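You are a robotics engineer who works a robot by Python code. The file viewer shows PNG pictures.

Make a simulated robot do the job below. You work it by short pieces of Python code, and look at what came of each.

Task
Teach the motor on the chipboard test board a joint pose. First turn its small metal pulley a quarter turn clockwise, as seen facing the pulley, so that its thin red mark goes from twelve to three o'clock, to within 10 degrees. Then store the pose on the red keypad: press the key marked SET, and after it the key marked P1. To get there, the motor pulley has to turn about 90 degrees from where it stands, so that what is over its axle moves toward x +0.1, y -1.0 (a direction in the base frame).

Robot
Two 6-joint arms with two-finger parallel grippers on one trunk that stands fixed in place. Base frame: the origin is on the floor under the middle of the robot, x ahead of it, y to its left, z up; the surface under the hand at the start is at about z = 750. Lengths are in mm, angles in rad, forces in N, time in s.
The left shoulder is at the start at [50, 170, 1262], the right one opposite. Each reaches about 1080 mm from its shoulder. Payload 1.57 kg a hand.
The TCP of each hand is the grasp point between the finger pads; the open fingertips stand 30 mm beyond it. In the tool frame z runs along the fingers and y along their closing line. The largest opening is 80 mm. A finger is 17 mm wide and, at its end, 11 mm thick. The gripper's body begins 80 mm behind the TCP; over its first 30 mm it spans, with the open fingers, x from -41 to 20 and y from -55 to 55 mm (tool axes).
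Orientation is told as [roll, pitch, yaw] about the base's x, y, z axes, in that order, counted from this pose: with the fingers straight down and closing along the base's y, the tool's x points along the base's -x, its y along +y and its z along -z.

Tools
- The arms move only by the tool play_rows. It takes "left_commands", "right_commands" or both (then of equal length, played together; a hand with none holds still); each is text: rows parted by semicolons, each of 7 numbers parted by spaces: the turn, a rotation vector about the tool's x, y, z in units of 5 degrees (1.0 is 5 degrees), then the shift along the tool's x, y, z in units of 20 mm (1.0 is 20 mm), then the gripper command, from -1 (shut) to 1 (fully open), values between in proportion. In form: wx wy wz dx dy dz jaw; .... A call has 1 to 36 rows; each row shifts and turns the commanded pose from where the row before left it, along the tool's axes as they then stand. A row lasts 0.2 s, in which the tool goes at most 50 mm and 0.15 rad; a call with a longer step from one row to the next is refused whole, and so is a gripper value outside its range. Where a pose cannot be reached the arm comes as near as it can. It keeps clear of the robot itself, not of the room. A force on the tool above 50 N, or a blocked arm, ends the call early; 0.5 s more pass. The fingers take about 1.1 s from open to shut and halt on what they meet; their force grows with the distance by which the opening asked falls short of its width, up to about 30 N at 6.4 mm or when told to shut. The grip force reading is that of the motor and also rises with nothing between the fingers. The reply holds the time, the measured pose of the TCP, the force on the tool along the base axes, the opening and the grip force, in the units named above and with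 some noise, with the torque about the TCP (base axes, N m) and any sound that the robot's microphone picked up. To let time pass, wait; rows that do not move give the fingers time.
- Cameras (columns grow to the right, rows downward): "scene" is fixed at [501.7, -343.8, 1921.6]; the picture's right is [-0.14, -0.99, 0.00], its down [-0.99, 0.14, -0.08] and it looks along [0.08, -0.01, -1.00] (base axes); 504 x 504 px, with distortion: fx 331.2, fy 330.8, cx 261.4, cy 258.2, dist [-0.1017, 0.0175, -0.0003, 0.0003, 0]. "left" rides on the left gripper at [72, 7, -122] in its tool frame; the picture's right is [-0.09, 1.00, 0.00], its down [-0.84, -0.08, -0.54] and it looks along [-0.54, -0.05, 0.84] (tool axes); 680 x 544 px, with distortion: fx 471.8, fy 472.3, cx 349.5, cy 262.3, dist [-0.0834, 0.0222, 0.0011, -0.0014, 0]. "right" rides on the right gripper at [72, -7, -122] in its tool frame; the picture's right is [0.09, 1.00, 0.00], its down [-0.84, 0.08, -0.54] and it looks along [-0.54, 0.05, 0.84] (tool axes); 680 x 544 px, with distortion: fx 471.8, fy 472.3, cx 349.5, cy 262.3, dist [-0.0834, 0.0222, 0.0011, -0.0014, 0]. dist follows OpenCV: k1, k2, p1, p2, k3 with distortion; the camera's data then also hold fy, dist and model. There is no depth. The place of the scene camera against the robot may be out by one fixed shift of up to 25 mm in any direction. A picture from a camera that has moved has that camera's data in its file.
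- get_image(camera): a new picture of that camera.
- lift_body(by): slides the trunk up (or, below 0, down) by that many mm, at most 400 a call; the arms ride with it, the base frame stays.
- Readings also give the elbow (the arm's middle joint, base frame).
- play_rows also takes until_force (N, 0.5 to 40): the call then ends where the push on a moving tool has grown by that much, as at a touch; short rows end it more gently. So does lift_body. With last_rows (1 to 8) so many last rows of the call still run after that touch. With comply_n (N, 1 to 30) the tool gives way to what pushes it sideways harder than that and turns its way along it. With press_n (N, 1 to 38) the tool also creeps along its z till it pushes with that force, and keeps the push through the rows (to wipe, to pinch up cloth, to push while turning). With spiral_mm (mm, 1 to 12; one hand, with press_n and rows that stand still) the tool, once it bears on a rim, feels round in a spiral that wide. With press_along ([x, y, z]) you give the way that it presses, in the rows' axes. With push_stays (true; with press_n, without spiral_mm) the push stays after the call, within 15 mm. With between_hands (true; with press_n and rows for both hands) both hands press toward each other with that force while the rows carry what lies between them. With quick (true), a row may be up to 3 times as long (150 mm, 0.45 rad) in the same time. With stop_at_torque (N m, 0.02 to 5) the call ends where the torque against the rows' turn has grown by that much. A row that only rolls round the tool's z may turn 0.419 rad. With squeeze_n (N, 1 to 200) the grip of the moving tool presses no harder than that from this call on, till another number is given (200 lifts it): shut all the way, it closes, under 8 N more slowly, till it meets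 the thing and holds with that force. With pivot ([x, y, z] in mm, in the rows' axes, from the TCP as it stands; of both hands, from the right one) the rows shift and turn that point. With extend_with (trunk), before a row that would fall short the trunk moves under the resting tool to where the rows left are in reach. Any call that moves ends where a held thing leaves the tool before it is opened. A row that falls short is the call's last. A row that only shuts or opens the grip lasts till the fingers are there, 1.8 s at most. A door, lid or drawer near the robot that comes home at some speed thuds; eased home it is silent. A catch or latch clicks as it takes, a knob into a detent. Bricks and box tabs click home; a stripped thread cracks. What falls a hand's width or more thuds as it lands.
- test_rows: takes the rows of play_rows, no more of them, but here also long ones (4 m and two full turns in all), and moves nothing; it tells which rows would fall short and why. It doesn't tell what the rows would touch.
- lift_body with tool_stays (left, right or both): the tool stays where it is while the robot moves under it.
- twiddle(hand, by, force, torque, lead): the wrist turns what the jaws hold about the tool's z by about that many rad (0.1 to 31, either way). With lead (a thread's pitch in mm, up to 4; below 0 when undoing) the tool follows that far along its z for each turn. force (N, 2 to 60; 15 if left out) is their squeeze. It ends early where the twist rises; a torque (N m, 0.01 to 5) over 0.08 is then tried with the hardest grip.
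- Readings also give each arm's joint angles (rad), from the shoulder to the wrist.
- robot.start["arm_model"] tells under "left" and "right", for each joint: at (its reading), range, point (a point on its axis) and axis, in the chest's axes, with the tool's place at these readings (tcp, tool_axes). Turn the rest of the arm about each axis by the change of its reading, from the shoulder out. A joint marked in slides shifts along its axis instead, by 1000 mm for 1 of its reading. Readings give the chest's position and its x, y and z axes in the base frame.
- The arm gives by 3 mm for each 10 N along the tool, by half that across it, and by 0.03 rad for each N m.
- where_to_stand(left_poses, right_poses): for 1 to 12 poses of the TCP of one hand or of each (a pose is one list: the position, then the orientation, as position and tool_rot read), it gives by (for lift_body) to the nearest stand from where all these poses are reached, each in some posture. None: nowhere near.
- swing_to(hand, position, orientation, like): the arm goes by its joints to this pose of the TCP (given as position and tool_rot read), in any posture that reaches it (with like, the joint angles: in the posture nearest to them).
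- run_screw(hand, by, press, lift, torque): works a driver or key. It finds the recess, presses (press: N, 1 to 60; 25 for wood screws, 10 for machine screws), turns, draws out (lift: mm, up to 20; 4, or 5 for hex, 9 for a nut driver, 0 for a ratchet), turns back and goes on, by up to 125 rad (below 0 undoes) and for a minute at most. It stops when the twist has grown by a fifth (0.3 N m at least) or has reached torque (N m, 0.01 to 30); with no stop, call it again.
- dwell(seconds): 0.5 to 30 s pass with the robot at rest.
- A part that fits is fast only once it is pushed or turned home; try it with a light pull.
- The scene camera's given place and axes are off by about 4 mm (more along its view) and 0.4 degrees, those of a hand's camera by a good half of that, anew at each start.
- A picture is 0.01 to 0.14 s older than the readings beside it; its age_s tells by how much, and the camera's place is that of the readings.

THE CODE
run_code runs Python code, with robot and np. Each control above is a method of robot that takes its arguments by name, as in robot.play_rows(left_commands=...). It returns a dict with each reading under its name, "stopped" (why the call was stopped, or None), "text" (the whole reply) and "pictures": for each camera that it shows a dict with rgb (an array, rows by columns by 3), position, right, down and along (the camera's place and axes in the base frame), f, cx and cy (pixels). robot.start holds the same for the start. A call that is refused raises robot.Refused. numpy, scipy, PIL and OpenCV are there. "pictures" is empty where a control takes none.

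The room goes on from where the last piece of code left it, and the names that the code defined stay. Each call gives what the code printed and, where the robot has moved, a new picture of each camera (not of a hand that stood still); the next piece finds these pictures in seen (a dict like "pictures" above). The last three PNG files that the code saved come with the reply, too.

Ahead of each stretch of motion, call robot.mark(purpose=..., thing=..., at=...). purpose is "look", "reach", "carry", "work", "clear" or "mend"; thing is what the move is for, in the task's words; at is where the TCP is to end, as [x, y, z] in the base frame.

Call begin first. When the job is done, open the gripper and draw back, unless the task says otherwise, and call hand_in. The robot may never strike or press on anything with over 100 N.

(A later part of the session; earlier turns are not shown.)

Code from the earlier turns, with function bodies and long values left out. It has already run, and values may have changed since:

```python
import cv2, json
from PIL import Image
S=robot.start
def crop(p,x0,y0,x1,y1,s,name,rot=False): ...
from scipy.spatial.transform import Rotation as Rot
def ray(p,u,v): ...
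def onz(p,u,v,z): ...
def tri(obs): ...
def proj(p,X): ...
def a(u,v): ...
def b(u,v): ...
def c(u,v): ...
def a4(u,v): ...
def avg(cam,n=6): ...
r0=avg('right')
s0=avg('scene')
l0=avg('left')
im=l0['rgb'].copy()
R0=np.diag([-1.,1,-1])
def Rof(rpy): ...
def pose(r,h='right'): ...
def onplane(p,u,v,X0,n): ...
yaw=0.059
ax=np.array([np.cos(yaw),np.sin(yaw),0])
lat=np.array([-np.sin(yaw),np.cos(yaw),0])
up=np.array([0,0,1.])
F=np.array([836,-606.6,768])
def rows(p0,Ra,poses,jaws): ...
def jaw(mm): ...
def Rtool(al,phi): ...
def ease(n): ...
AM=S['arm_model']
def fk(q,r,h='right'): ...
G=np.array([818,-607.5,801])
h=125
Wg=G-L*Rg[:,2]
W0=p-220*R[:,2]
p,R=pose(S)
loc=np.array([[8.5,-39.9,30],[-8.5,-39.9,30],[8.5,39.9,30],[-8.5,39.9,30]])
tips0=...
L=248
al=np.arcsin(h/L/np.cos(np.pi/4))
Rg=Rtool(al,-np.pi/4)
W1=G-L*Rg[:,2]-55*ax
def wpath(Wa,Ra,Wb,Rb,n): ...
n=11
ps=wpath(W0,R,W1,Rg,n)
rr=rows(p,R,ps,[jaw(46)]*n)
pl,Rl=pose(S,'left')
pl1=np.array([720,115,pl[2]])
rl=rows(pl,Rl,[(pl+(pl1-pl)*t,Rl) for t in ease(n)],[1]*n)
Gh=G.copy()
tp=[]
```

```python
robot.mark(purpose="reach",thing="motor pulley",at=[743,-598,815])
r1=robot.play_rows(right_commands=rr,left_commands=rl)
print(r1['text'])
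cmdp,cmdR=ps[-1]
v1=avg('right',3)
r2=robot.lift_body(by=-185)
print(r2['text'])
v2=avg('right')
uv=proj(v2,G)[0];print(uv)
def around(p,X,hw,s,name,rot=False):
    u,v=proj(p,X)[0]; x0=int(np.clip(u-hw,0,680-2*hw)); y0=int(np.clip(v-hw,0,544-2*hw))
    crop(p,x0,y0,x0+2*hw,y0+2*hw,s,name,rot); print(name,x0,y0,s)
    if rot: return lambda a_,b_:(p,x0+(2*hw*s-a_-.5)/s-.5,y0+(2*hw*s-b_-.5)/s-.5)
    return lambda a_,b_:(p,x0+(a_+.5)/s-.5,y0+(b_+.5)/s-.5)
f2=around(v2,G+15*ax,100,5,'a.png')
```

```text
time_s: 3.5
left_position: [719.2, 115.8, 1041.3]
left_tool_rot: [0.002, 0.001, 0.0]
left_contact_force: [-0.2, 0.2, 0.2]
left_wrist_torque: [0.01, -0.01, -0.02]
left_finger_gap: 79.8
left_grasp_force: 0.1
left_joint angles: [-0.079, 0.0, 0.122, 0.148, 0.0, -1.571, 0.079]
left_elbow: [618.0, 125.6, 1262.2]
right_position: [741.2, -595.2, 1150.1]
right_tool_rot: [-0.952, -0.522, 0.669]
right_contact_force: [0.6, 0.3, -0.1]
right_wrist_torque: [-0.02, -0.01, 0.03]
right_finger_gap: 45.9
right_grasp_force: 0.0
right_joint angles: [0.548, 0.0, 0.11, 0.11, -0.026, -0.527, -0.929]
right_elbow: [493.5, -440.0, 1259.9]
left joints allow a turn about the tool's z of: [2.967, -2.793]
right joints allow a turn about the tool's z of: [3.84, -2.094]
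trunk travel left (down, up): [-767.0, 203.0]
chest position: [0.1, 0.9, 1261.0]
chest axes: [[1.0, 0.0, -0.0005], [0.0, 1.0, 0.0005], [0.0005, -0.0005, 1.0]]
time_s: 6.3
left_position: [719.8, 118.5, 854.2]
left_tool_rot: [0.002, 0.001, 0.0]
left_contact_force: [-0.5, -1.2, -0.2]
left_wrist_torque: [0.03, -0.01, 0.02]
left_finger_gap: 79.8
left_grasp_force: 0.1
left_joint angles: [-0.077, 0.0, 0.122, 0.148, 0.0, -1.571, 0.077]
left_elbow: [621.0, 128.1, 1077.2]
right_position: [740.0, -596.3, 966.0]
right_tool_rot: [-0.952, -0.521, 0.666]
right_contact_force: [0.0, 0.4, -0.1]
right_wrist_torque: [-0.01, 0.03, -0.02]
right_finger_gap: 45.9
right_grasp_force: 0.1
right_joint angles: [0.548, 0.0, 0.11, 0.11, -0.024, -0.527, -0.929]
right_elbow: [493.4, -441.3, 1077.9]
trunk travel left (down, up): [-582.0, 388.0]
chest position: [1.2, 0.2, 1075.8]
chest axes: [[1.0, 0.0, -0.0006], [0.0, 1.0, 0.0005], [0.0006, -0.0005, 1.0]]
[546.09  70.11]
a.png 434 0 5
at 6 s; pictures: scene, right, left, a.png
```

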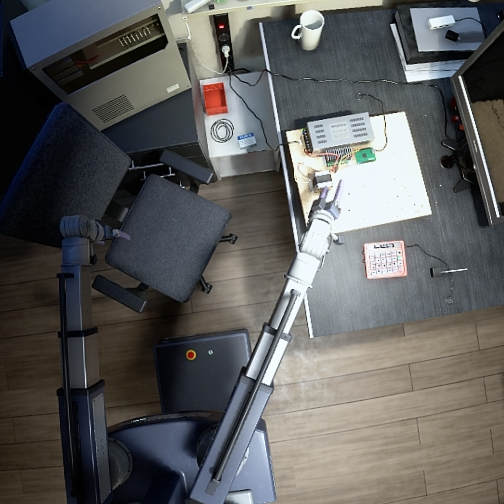

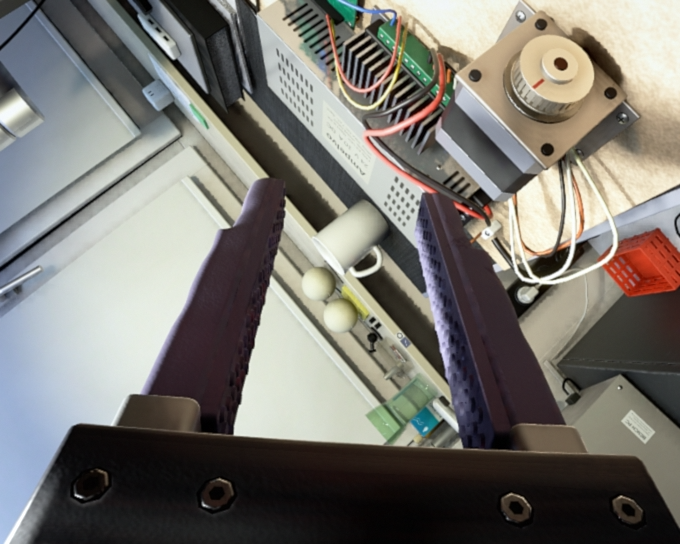

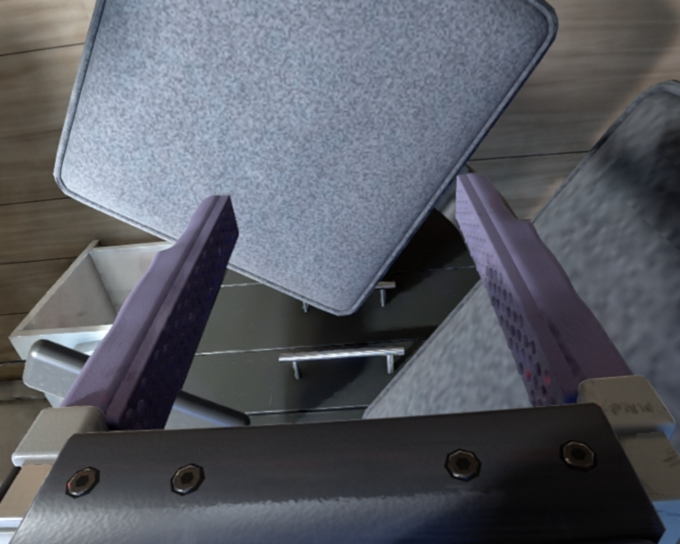

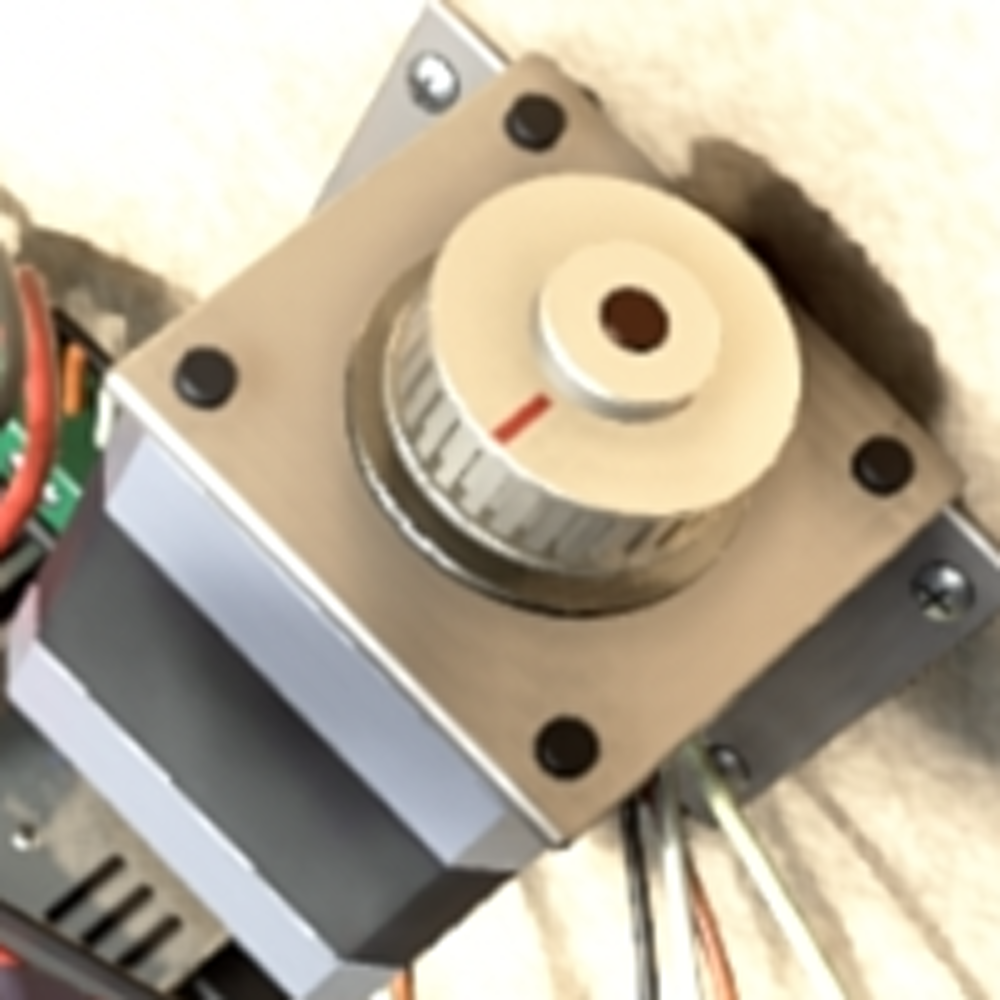

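```python
print('shaft',tri([b(408,328),f2(635,318)]))
print('bolt',tri([b(275,260),f2(536,122)]),tri([b(598,272),f2(884,465)]))
r3=robot.lift_body(by=-125)
print(r3['text'])
v3=avg('right')
f3=around(v3,G+15*ax,100,5,'a.png')
```

```text
shaft (array([ 762.23, -601.05,  843.35]), [1.474838046116259, 1.4748380461162602])
bolt (array([ 787.66, -624.09,  812.61]), [1.4188889574040282, 1.4188889574039596]) (array([ 769.63, -578.11,  826.91]), [1.3223732091293061, 1.3223732091293097])
time_s: 8.1
left_position: [716.9, 118.9, 732.8]
left_tool_rot: [-0.002, -0.002, 0.0]
left_contact_force: [-0.3, -0.6, -0.1]
left_wrist_torque: [-0.01, -0.03, -0.01]
left_finger_gap: 79.8
left_grasp_force: 0.1
left_joint angles: [-0.077, 0.0, 0.122, 0.148, 0.0, -1.571, 0.079]
left_elbow: [618.7, 127.2, 950.5]
right_position: [739.5, -593.4, 851.2]
right_tool_rot: [-0.986, -0.546, 0.685]
right_contact_force: [2.9, -0.3, 43.6]
right_wrist_torque: [0.17, -0.87, 0.03]
right_finger_gap: 40.7
right_grasp_force: 0.0
right_joint angles: [0.55, 0.0, 0.108, 0.108, -0.005, -0.494, -0.932]
right_elbow: [493.6, -438.9, 952.3]
trunk travel left (down, up): [-457.0, 513.0]
chest position: [-2.5, 2.0, 951.9]
chest axes: [[1.0, 0.0001, 0.0026], [-0.0001, 1.0, -0.002], [-0.0026, 0.002, 1.0]]
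a.png 290 100 5
at 8 s; pictures: scene, right, left, a.png
```

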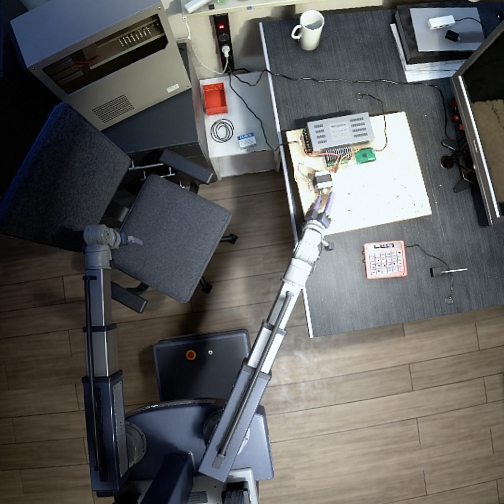

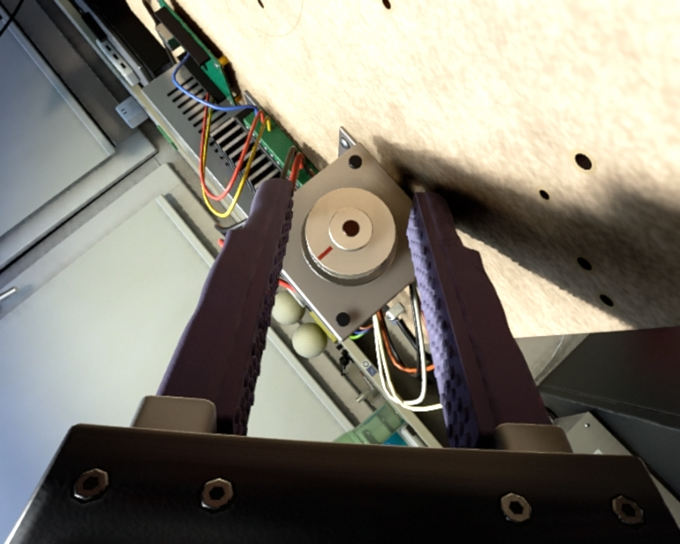

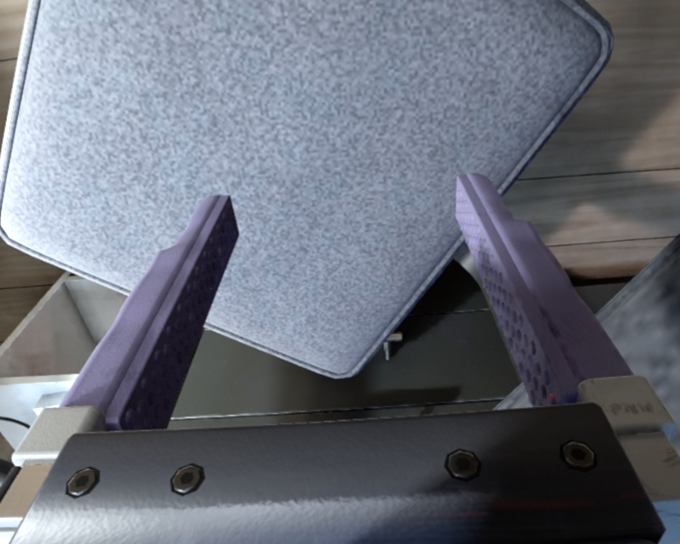

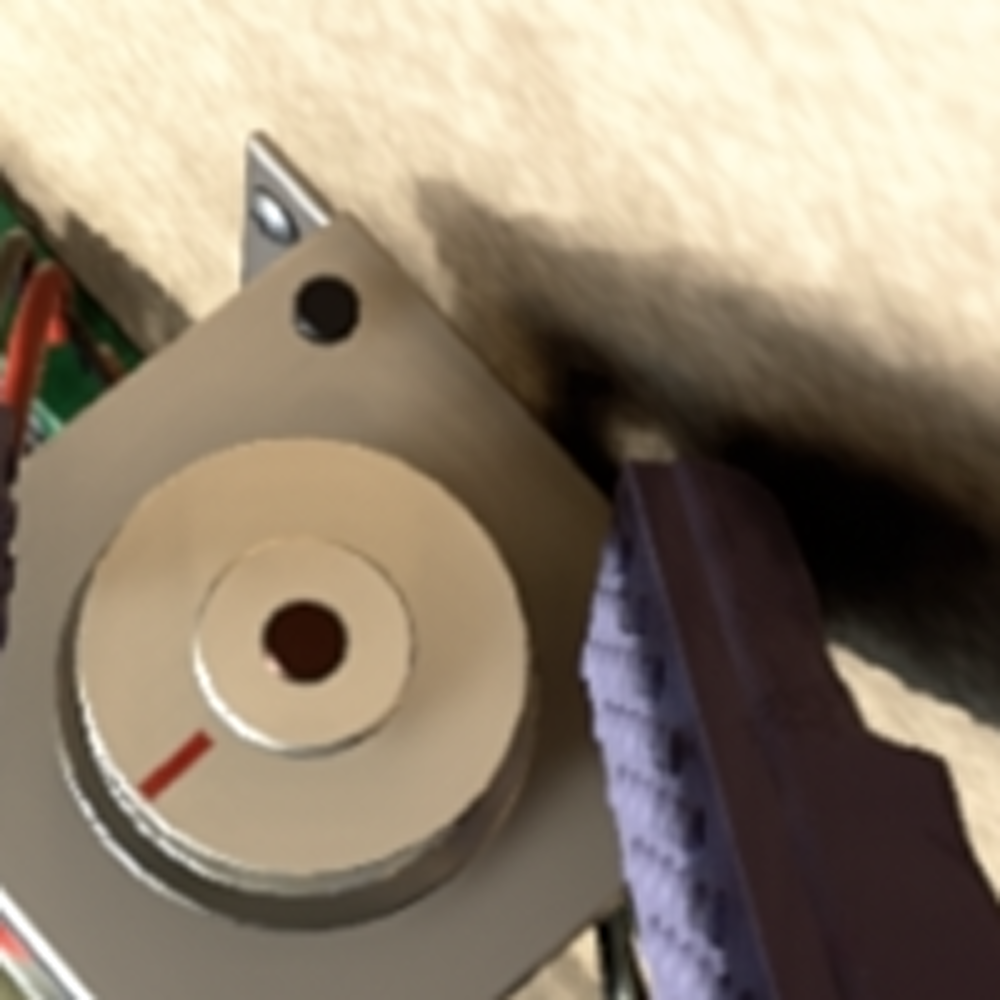

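```python
robot.mark(purpose="mend",thing="fingertip off the chipboard test board",at=[740,-596,860])
r4=robot.lift_body(by=19)
print(r4['text'])
v4=avg('right')
X,e=tri([b(408,328),f2(635,318),f3(305,642)]);print(X,e)
f4=around(v4,X+15*ax,125,4,'a.png')
```

```text
time_s: 9.1
left_position: [718.6, 118.6, 749.3]
left_tool_rot: [0.002, 0.001, 0.0]
left_contact_force: [-0.8, 0.6, -0.5]
left_wrist_torque: [0.01, -0.01, 0.01]
left_finger_gap: 79.8
left_grasp_force: 0.0
left_joint angles: [-0.079, 0.0, 0.122, 0.148, 0.0, -1.571, 0.077]
left_elbow: [617.1, 124.6, 970.4]
right_position: [741.8, -595.7, 858.6]
right_tool_rot: [-0.949, -0.522, 0.666]
right_contact_force: [-0.2, 0.5, -0.8]
right_wrist_torque: [0.02, -0.02, 0.04]
right_finger_gap: 46.1
right_grasp_force: 0.6
right_joint angles: [0.548, 0.0, 0.11, 0.11, -0.023, -0.529, -0.93]
right_elbow: [492.1, -441.2, 968.3]
trunk travel left (down, up): [-476.0, 494.0]
chest position: [1.3, -0.3, 970.3]
chest axes: [[1.0, 0.0, -0.0007], [0.0, 1.0, 0.0006], [0.0007, -0.0006, 1.0]]
[ 766.83 -601.32  839.38] [1.7290698345107878, 1.2761891906308205, 0.4541370242037892]
a.png 242 103 4
at 9 s; pictures: scene, right, left, a.png
```

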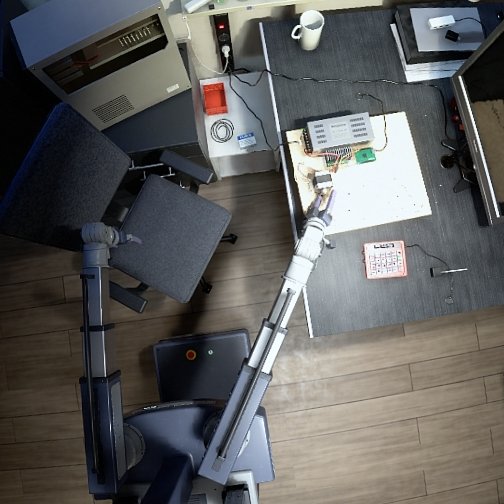

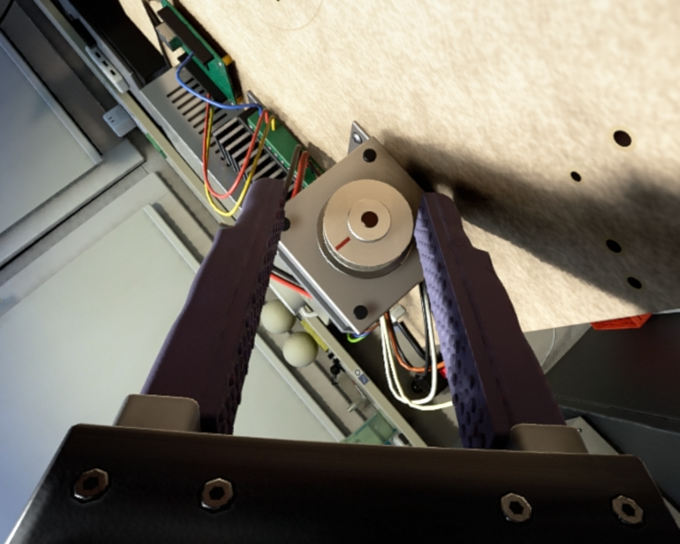

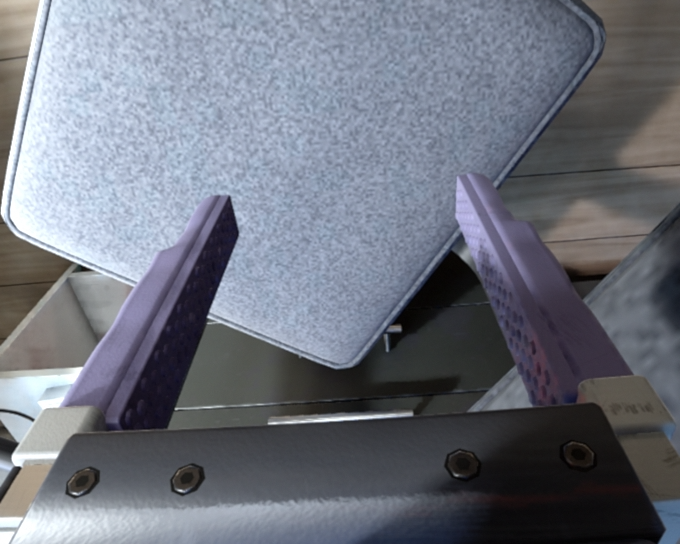

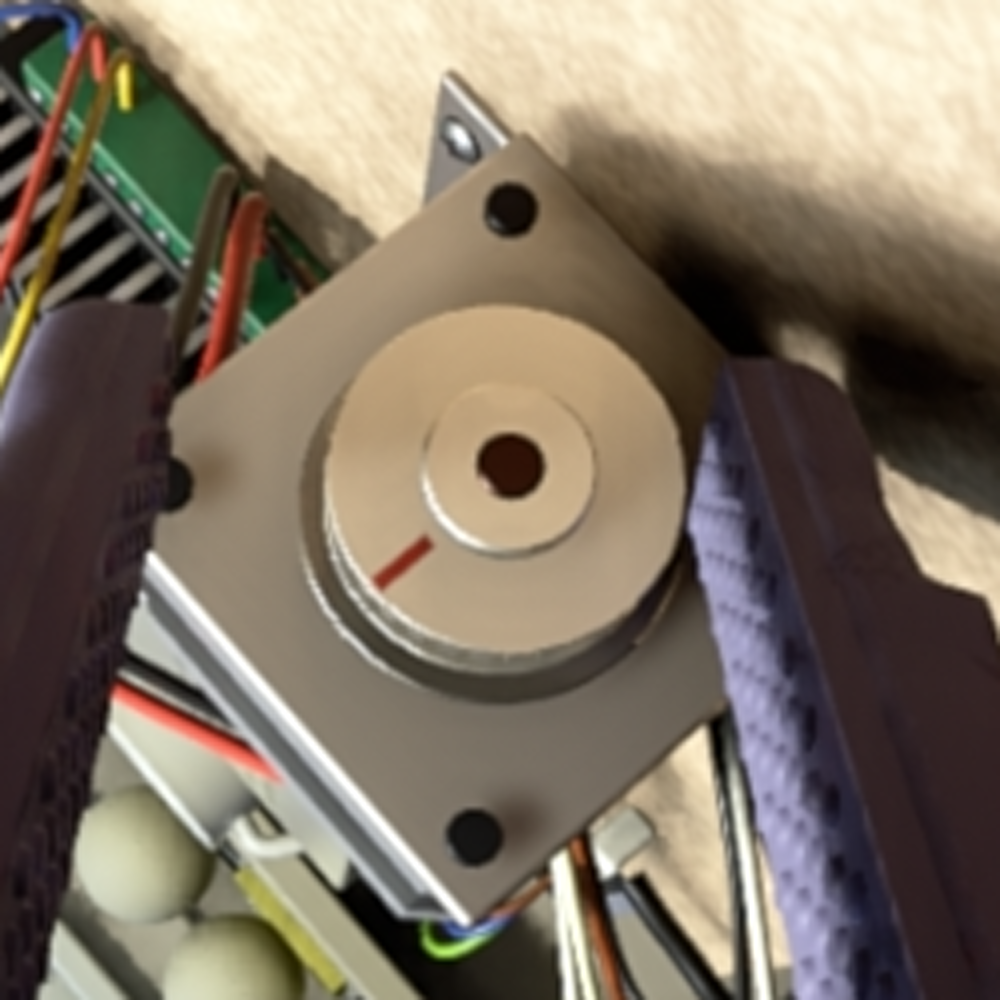

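```python
from scipy.optimize import least_squares
views=[r0,v2,v3,v4]; fs=[b,f2,f3,f4]; rs=[S,r2,r3,r4]
# features: name -> list of (view, u, v)
pts={'shaft':[(0,408,328),(1,635,318),(2,305,642),(3,511,465)],
 'b--':[(0,275,260),(1,537,120),(2,327,310),(3,512,208)],   # lat -, low
 'b+-':[(0,598,272),(1,885,463)],
 'b-+':[(1,206,376),(3,164,484)],
 'b++':[(1,567,745),(3,474,837)]}
circ={'fl':[(0,283,350),(0,540,340),(0,420,241),(1,570,174),(1,430,290),(1,803,385),(1,660,513),(1,497,443),(1,740,250),(1,465,208),(1,770,472),
            (2,300,437),(2,76,660),(2,528,660),(2,300,874),(2,145,808),(3,505,305),(3,324,480),(3,685,480),(3,505,653),(3,375,598)],
      'hub':[(1,540,315),(1,720,335),(1,640,402),(1,620,241),(2,198,645),(2,412,645),(2,305,538),(2,305,749),(3,425,467),(3,594,467),(3,510,382),(3,510,550)],
      'rear':[(1,385,355),(1,600,577),(1,450,502)]}
def adj(p,dt,dw,m):
    C=np.stack([p['right'],p['down'],p['along']],1); U,_,Vt=np.linalg.svd(C); C=U@Vt
    q=dict(p); q['position']=p['position']+dt+C@m[:3]
    C2=Rot.from_rotvec(dw).as_matrix()@C@Rot.from_rotvec(m[3:]).as_matrix()
    q['right'],q['down'],q['along']=C2.T; return q
tips4=np.array([f4(722,358)[1:],f4(686,525)[1:],f4(163,306)[1:]])
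def res(x,show=False):
    C=x[:3];yw=x[3];s,ds,df,rf,dh,rh,dr=x[4:11];m=x[11:17];tz,tx,tg=x[17:20];pv=x[20:].reshape(4,6)
    A=np.array([np.cos(yw),np.sin(yw),0]);Lt=np.array([-A[1],A[0],0])
    V=[adj(views[i],pv[i,:3],pv[i,3:],m) for i in range(4)]
    X={'shaft':C-ds*A,'b--':C-s*Lt-s*up,'b+-':C+s*Lt-s*up,'b-+':C-s*Lt+s*up,'b++':C+s*Lt+s*up}
    r=[]
    for k,l in pts.items():
        for i,u,v in l: r+=list((proj(V[i],X[k])[0]-fs[i](u,v)[1:])/0.4)
    for k,(d,rad) in {'fl':(df,rf),'hub':(dh,rh),'rear':(dr,rf)}.items():
        for i,u,v in circ[k]:
            Y=onplane(V[i],*fs[i](u,v)[1:],C-d*A,A); r.append((np.linalg.norm(Y-(C-d*A))-rad)/(0.5*np.linalg.norm(Y-V[i]['position'])/472))
    p_,R_=pose(S); g=39.9+tg
    r+=list((proj(adj(r0,0,np.zeros(3),m),p_+np.array([[tx,-g,tz],[-tx,-g,tz],[tx,g,tz],[-tx,g,tz]])@R_.T)-tips0).ravel()/0.7)
    p_,R_=pose(r4); g=23+tg
    r+=list((proj(adj(v4,0,np.zeros(3),m),p_+np.array([[tx,g,tz],[-tx,g,tz],[tx,-g,tz]])@R_.T)-tips4).ravel()/0.7)
    if show: print(np.array(r))
    r+=list(m[:3]/1.5)+list(m[3:]/0.003)+[(tz-30)/2,(tx-8.5)/.5,tg/1]+list((pv[:,:3]/0.8).ravel())+list((pv[:,3:]/0.002).ravel())+[(s-23.57)/1.0]
    return np.array(r)
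x0=np.r_[790,-600,840,0.059,23.5,25,20,16,24,8,5,np.zeros(6),30,8.5,0,np.zeros(24)]
sol=least_squares(res,x0,x_scale='jac');x=sol.x;res(x,True)
sd=np.sqrt(np.diag(np.linalg.inv(sol.jac.T@sol.jac)))
np.set_printoptions(precision=3)
print(x[:20]);print(sd[:20]);print(x[20:].reshape(4,6))
p,R=pose(r4);print('tip centre',p+30*R[:,2])
```

```text
[ 0.33  0.07 -0.4  -0.1   0.14 -0.37 -0.37 -0.27 -0.08 -0.21 -0.57  0.33
 -0.07 -0.53 -0.75  0.44  0.49 -0.22 -0.11  0.32  0.27 -0.31  0.29 -0.34
  0.86  0.05 -0.3   0.46  0.08  0.84  0.58 -0.7   0.07  0.83 -0.51 -2.26
 -2.27  2.04  1.63 -0.11  0.48 -0.06 -0.39 -0.84 -0.57  0.3  -0.52  0.15
  0.99  1.28  0.17 -0.3  -0.04 -0.36 -0.23  0.5   0.25 -0.9  -0.93  0.93
 -0.08  0.9   2.52 -2.13  0.39 -1.72  0.18 -0.66 -0.38 -1.48 -0.33 -0.36
 -0.42  1.11  0.95  1.28 -0.47  1.71]
[ 781.961 -600.934  839.42     0.052   22.565   14.917   11.918   16.598
   14.473    7.812    2.716   -0.251   -0.8      0.484   -0.       0.001
   -0.002   27.854    8.244    0.8  ]
[1.757 0.685 0.97  0.004 0.188 0.254 0.198 0.145 0.234 0.087 0.28  0.38
 0.751 1.006 0.002 0.002 0.002 1.315 0.119 0.283]
[[ 0.185  0.249  0.196  0.001 -0.001  0.001]
 [ 0.46  -0.476  0.063 -0.001  0.    -0.   ]
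 [-0.493 -0.011  0.583 -0.    -0.    -0.   ]
 [-0.152  0.237 -0.842  0.     0.001  0.   ]]
tip centre [ 763.717 -609.49   843.452]
at 9 s; pictures: none, as the robot has not moved
```

```python
pm=np.mean([np.array(r1['right_position'])-[0,0,291],np.array(r2['right_position'])-[0,0,106],r4['right_position'],cmdp-[0,0,291]],0)
Rm=Rot.from_matrix([pose(r)[1] for r in (r1,r2,r4)]).mean().as_matrix()
print(pm,Rot.from_matrix(cmdR.T@Rm).as_rotvec(),[fk(r['right_joint angles'],r)[0] for r in (r1,r2,r4)])
def repose(v,r,pn,Rn):
    p_,R_=pose(r);D=Rn@R_.T;q=dict(v)
    q['position']=pn+D@(v['position']-p_)
    for k in('right','down','along'):q[k]=D@v[k]
    return q
def fake(p_,R_): return {'right_position':p_,'right_tool_rot':Rot.from_matrix(R_@R0).as_euler('xyz')}
pS,RS=pose(S); pS2=pS+(pm-(cmdp-[0,0,291]))
views=[repose(r0,S,pS2,RS),repose(v2,r2,pm+[0,0,106],Rm),v3,repose(v4,r4,pm,Rm)]
sg=np.array([1.0,0.4,1.3,0.4])
def res2(x):
    r=res(x); pv=x[20:].reshape(4,6)
    r[-25:-13]=(pv[:,:3]/sg[:,None]).ravel(); r[-1]=0; return r
sol=least_squares(res2,x,x_scale='jac');x=sol.x
print(x[:20]);print(np.sqrt(np.diag(np.linalg.inv(sol.jac.T@sol.jac)))[:20]);print(x[20:].reshape(4,6),sol.cost)
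m=x[11:17];V=[adj(views[i],x[20+6*i:23+6*i],x[23+6*i:26+6*i],m) for i in range(4)]
def g(i,u,v): return (V[i],)+fs[i](u,v)[1:]
print('foot corner',tri([g(0,168,234),g(1,440,-3),g(2,259,129),g(3,451,68)]))
print('plate corner top +',tri([g(1,558,840),g(3,470,922)]))
print('shadow tip',tri([g(0,374,197),g(1,700,137)]))
for z in (806,808,810):
    print(z,[onz(V[3],u,v,z) for u,v in((622,138),(575.5,176),(613.5,246),(634,283))])
    print(proj(V[0],np.array([onz(V[3],u,v,z) for u,v in((622,138),(575.5,176),(613.5,246),(634,283))])).ravel())
crop(r0,200,280,360,440,6,'a.png')
```

```text
[ 741.415 -596.253  858.853] [-0.001 -0.002  0.002] [array([ 739.632, -593.08 , 1151.123]), array([ 740.836, -593.591,  965.843]), array([ 740.789, -593.877,  859.827])]
[ 779.168 -600.606  841.091    0.051   22.21    14.621   11.687   16.346
   14.196    7.696    2.712   -0.209   -0.382    0.323    0.001    0.
   -0.002   27.494    8.233    0.777]
[1.524 0.618 0.878 0.004 0.15  0.236 0.184 0.119 0.217 0.077 0.273 0.378
 0.749 1.015 0.002 0.002 0.001 1.322 0.119 0.283]
[[ 0.336 -0.237  0.177 -0.    -0.001 -0.   ]
 [-0.145 -0.405  0.084 -0.002  0.001 -0.002]
 [-0.507 -0.095  1.607 -0.    -0.    -0.   ]
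 [ 0.139  0.452 -0.265  0.001  0.001  0.002]] 34.274342197084394
foot corner (array([ 785.934, -639.484,  811.242]), [0.052250704547197914, 0.3944764044691974, 0.20067011110243507, 0.22814773109750924])
plate corner top + (array([ 780.661, -572.818,  868.345]), [0.19688752692017716, 0.19688752692035952])
shadow tip (array([ 778.227, -611.302,  808.573]), [0.5078980094985306, 0.5078980094988254])
806 [array([ 692.311, -571.74 ,  806.   ]), array([ 712.92, -569.94,  806.  ]), array([ 720.465, -547.673,  806.   ]), array([ 724.475, -534.837,  806.   ])]
[304.269 349.099 305.194 363.626 325.855 370.215 337.598 373.712]
808 [array([ 690.175, -572.046,  808.   ]), array([ 710.281, -570.29 ,  808.   ]), array([ 717.642, -548.566,  808.   ]), array([ 721.554, -536.044,  808.   ])]
[303.892 348.897 304.808 363.165 325.102 369.642 336.639 373.08 ]
810 [array([ 688.038, -572.353,  810.   ]), array([ 707.642, -570.64 ,  810.   ]), array([ 714.819, -549.46 ,  810.   ]), array([ 718.633, -537.25 ,  810.   ])]
[303.51  348.693 304.418 362.698 324.339 369.06  335.667 372.439]
at 9 s; pictures: a.png
```

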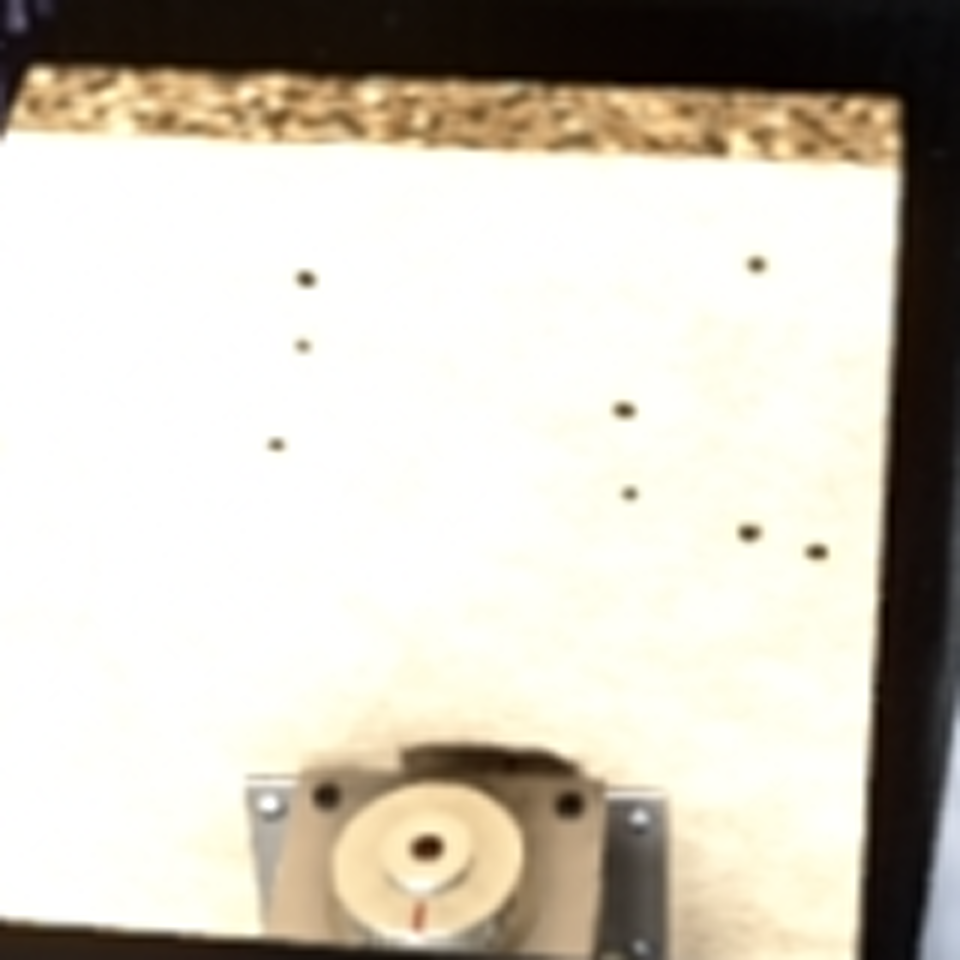

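```python
# axle as seen from the present pose (view 4), in the frame where the tool is at pm,Rm
Dw=Rot.from_rotvec(x[41:44]).as_matrix(); c4=views[3]['position']
Cb=c4+Dw.T@(x[:3]-c4-x[38:41]); print(Cb)
yaw=0.054
ax=np.array([np.cos(yaw),np.sin(yaw),0]); lat=np.array([-np.sin(yaw),np.cos(yaw),0])
Wz=(pm-220*Rm[:,2])[2]; hh=Wz-Cb[2]; ph0=-np.radians(44); rT=-2.0
al0=np.arcsin((hh/np.cos(ph0)-rT)/250); Rg=Rtool(al0,ph0)
rad0=Rot.from_rotvec(ax*ph0).apply(up)
T=Cb-(0.7+8.5*np.sin(al0))*ax+rT*rad0
pg=T-30*Rg[:,2]; Wg=T-250*Rg[:,2]; Wm=pm-220*Rm[:,2]
print(np.degrees(al0),T,pg,Wg-Wm)
dW=Wg-Wm; dA=(dW@ax)*ax; dL=dW-dA; w=Rot.from_matrix(Rm.T@Rg).as_rotvec()
ps=[]
for tl,ta in ((.3,-.05),(.65,-.03),(.9,.1),(1,.35),(1,.62),(1,.85),(1,1)):
    Q=Rm@Rot.from_rotvec(w*tl).as_matrix(); ps.append((Wm+dL*tl+dA*ta+220*Q[:,2],Q))
rr=rows(pm,Rm,ps,[jaw(46)]*3+[jaw(39)]*4)
t=robot.test_rows(right_commands=rr)['text'];print(t)
assert t.startswith('every')
robot.mark(purpose="reach",thing="motor pulley",at=[round(float(a_),1) for a_ in pg])
r5=robot.play_rows(right_commands=rr,until_force=6)
def brief(r): print('stopped',r['stopped']);print('\n'.join(l for l in r['text'].split('\n') if not l.startswith(('left','chest ax'))))
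brief(r5)
v5=avg('right')
f5=around(v5,Cb-5*ax,100,5,'a.png')
print('expected shaft px',proj(adj(repose(v5,r5,pg,Rg),0,np.zeros(3),m),Cb-x[5]*ax))
```

```text
[ 779.026 -601.443  841.483]
46.11019636419546 [ 772.285 -603.199  840.044] [ 750.706 -589.325  855.597] [11.867  7.369  0.   ]
every row is in reach
stopped None
time_s: 10.8
right_position: [751.1, -588.2, 855.7]
right_tool_rot: [-0.929, -0.519, 0.64]
right_contact_force: [0.2, 0.6, -1.2]
right_wrist_torque: [0.01, 0.02, -0.01]
right_finger_gap: 39.1
right_grasp_force: 0.1
right_joint angles: [0.527, 0.0, 0.113, 0.113, -0.084, -0.546, -0.853]
right_elbow: [508.0, -434.8, 969.9]
right joints allow a turn about the tool's z of: [3.84, -2.094]
trunk travel left (down, up): [-476.0, 494.0]
chest position: [1.3, -0.3, 970.5]
a.png 248 106 5
expected shaft px [[352.858 201.37 ]]
at 11 s; pictures: scene, right, a.png
```

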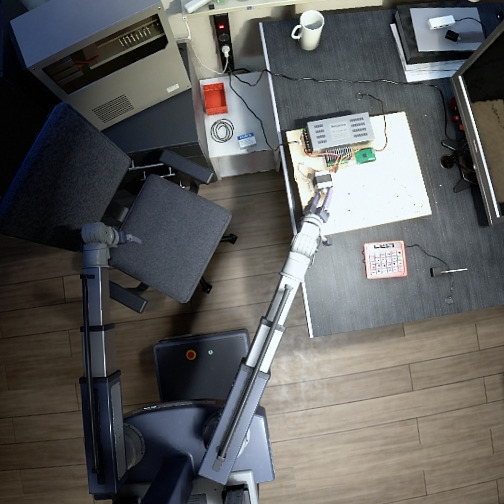

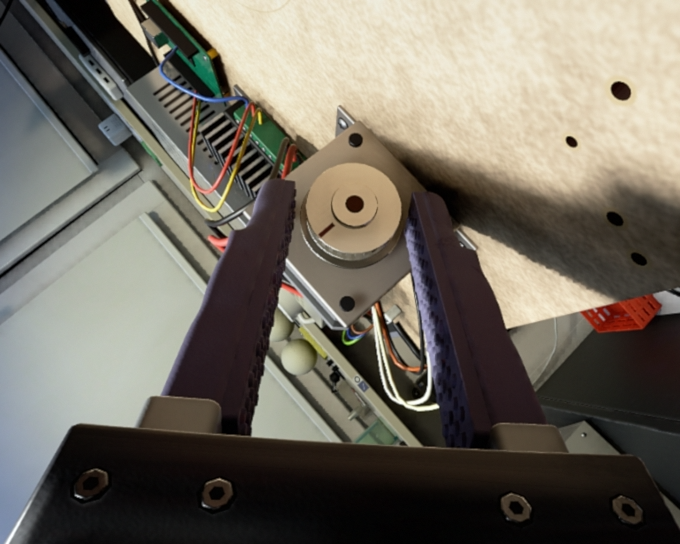

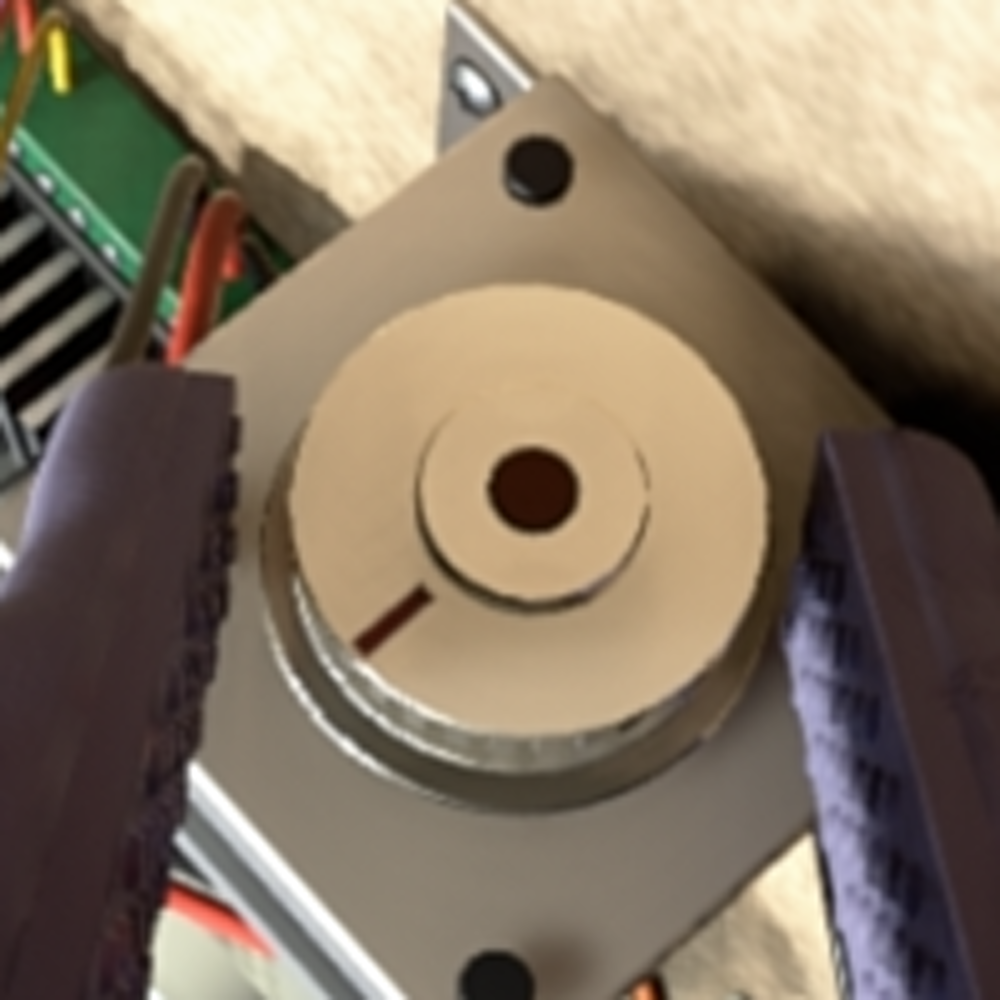

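```python
Cb=Cb+1.0*lat; pg2=pg+1.0*lat
robot.mark(purpose="work",thing="motor pulley",at=[round(float(a_),1) for a_ in pg2])
r6=robot.play_rows(right_commands=rows(pg,Rg,[(pg2,Rg)]*3,[-1]*3),squeeze_n=12)
brief(r6)
v6=avg('right')
crop(v6,248,106,448,306,5,'a.png')
```

```text
stopped None
time_s: 12.2
right_position: [752.4, -587.7, 854.4]
right_tool_rot: [-0.934, -0.52, 0.64]
right_contact_force: [0.5, -0.9, 0.3]
right_mean force: [0.69, -1.33, 0.1]
right_wrist_torque: [-0.01, 0.02, -0.05]
right_finger_gap: 32.4
right_grasp_force: 12.1
right_joint angles: [0.525, 0.0, 0.113, 0.113, -0.087, -0.545, -0.848]
right_elbow: [506.1, -435.2, 970.5]
right joints allow a turn about the tool's z of: [3.84, -2.094]
trunk travel left (down, up): [-476.0, 494.0]
chest position: [1.3, -0.4, 970.5]
at 12 s; pictures: scene, right, a.png
```

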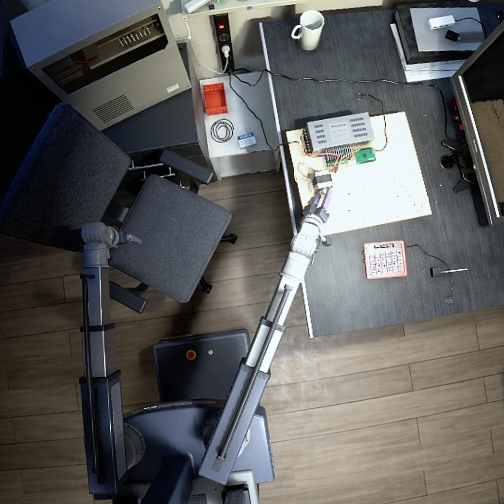

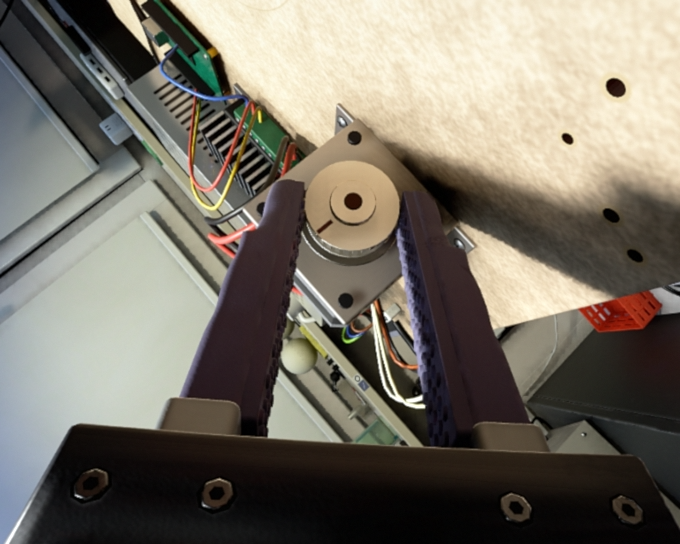

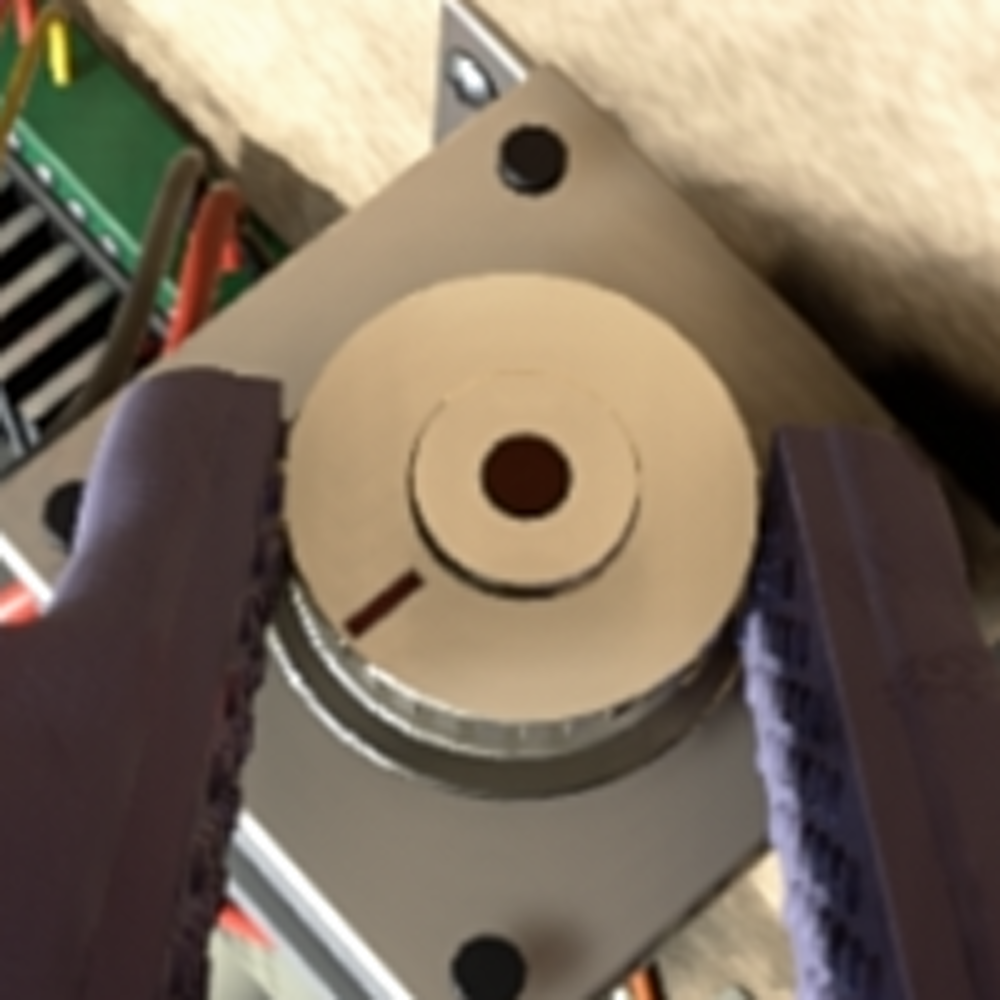

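```python
Pv=Cb-8.5*ax; Pt=Rg.T@(Pv-pg2); print('pivot in tool',Pt)
Pt[1]=0; Pv=pg2+Rg@Pt
from scipy.optimize import brentq
def turnpose(ph):
    f=lambda a_:(Pv-Rtool(a_,ph)@(Pt+[0,0,220]))[2]-Wz
    Q=Rtool(brentq(f,0.1,1.4),ph); return Pv-Q@Pt,Q
def markangle(p,face):
    # angle of the red mark, clockwise from twelve, facing the pulley
    A=np.radians(np.arange(-180,180,0.5));val=np.zeros(len(A));g_=p['rgb'][...,1].astype(np.float32)
    for r_ in np.linspace(10.3,14.6,10):
        uv=proj(p,face+r_*(np.cos(A)[:,None]*up-np.sin(A)[:,None]*lat)).astype(np.float32)
        val+=cv2.remap(g_,uv[:,0][None],uv[:,1][None],cv2.INTER_LINEAR)[0]
    return np.degrees(A[np.argmin(np.convolve(val,np.ones(9),'same')[5:-5])+5])
def markfrom(p,su,sv):
    q=adj(p,0,np.zeros(3),m); Sx=onplane(q,su,sv,Cb-x[5]*ax,ax); return markangle(q,Sx+(x[5]-x[6])*ax)
print('mark now',markfrom(v6,248+526/5-.4,106+476/5-.4),markfrom(v5,354.4,203.4),markfrom(*f4(511,465)))
ph1=ph0+np.pi/2
ps=[turnpose(ph0+(ph1-ph0)*t) for t in ease(24)]
rr=rows(pg2,Rg,ps,[-1]*24)
t=robot.test_rows(right_commands=rr)['text'];print(t)
assert t.startswith('every')
robot.mark(purpose="work",thing="motor pulley",at=[round(float(a_),1) for a_ in ps[-1][0]])
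r7=robot.play_rows(right_commands=rr,until_force=15)
brief(r7);print(ps[-1][0],fake(*ps[-1]))
v7=avg('right')
crop(v7,248,106,448,306,5,'a.png')
s7=avg('scene');crop(s7,355,232,420,285,14,'b.png')
```

```text
pivot in tool [-0.18  -0.    27.398]
mark now 1.0 0.0 0.0
every row is in reach
stopped None
time_s: 17.4
right_position: [752.7, -617.5, 855.2]
right_tool_rot: [0.947, -0.485, -0.516]
right_contact_force: [-0.1, -2.4, 0.7]
right_wrist_torque: [-0.04, -0.04, 0.0]
right_finger_gap: 32.6
right_grasp_force: 12.0
right_joint angles: [0.794, 0.0, 0.201, 0.201, 1.026, -1.531, -0.553]
right_elbow: [545.9, -670.6, 968.7]
right joints allow a turn about the tool's z of: [3.491, -2.443]
trunk travel left (down, up): [-476.0, 494.0]
chest position: [1.3, -0.8, 970.5]
[ 752.927 -616.495  855.602] {'right_position': array([ 752.927, -616.495,  855.602]), 'right_tool_rot': array([ 0.946, -0.481, -0.517])}
at 17 s; pictures: scene, right, a.png, b.png
```

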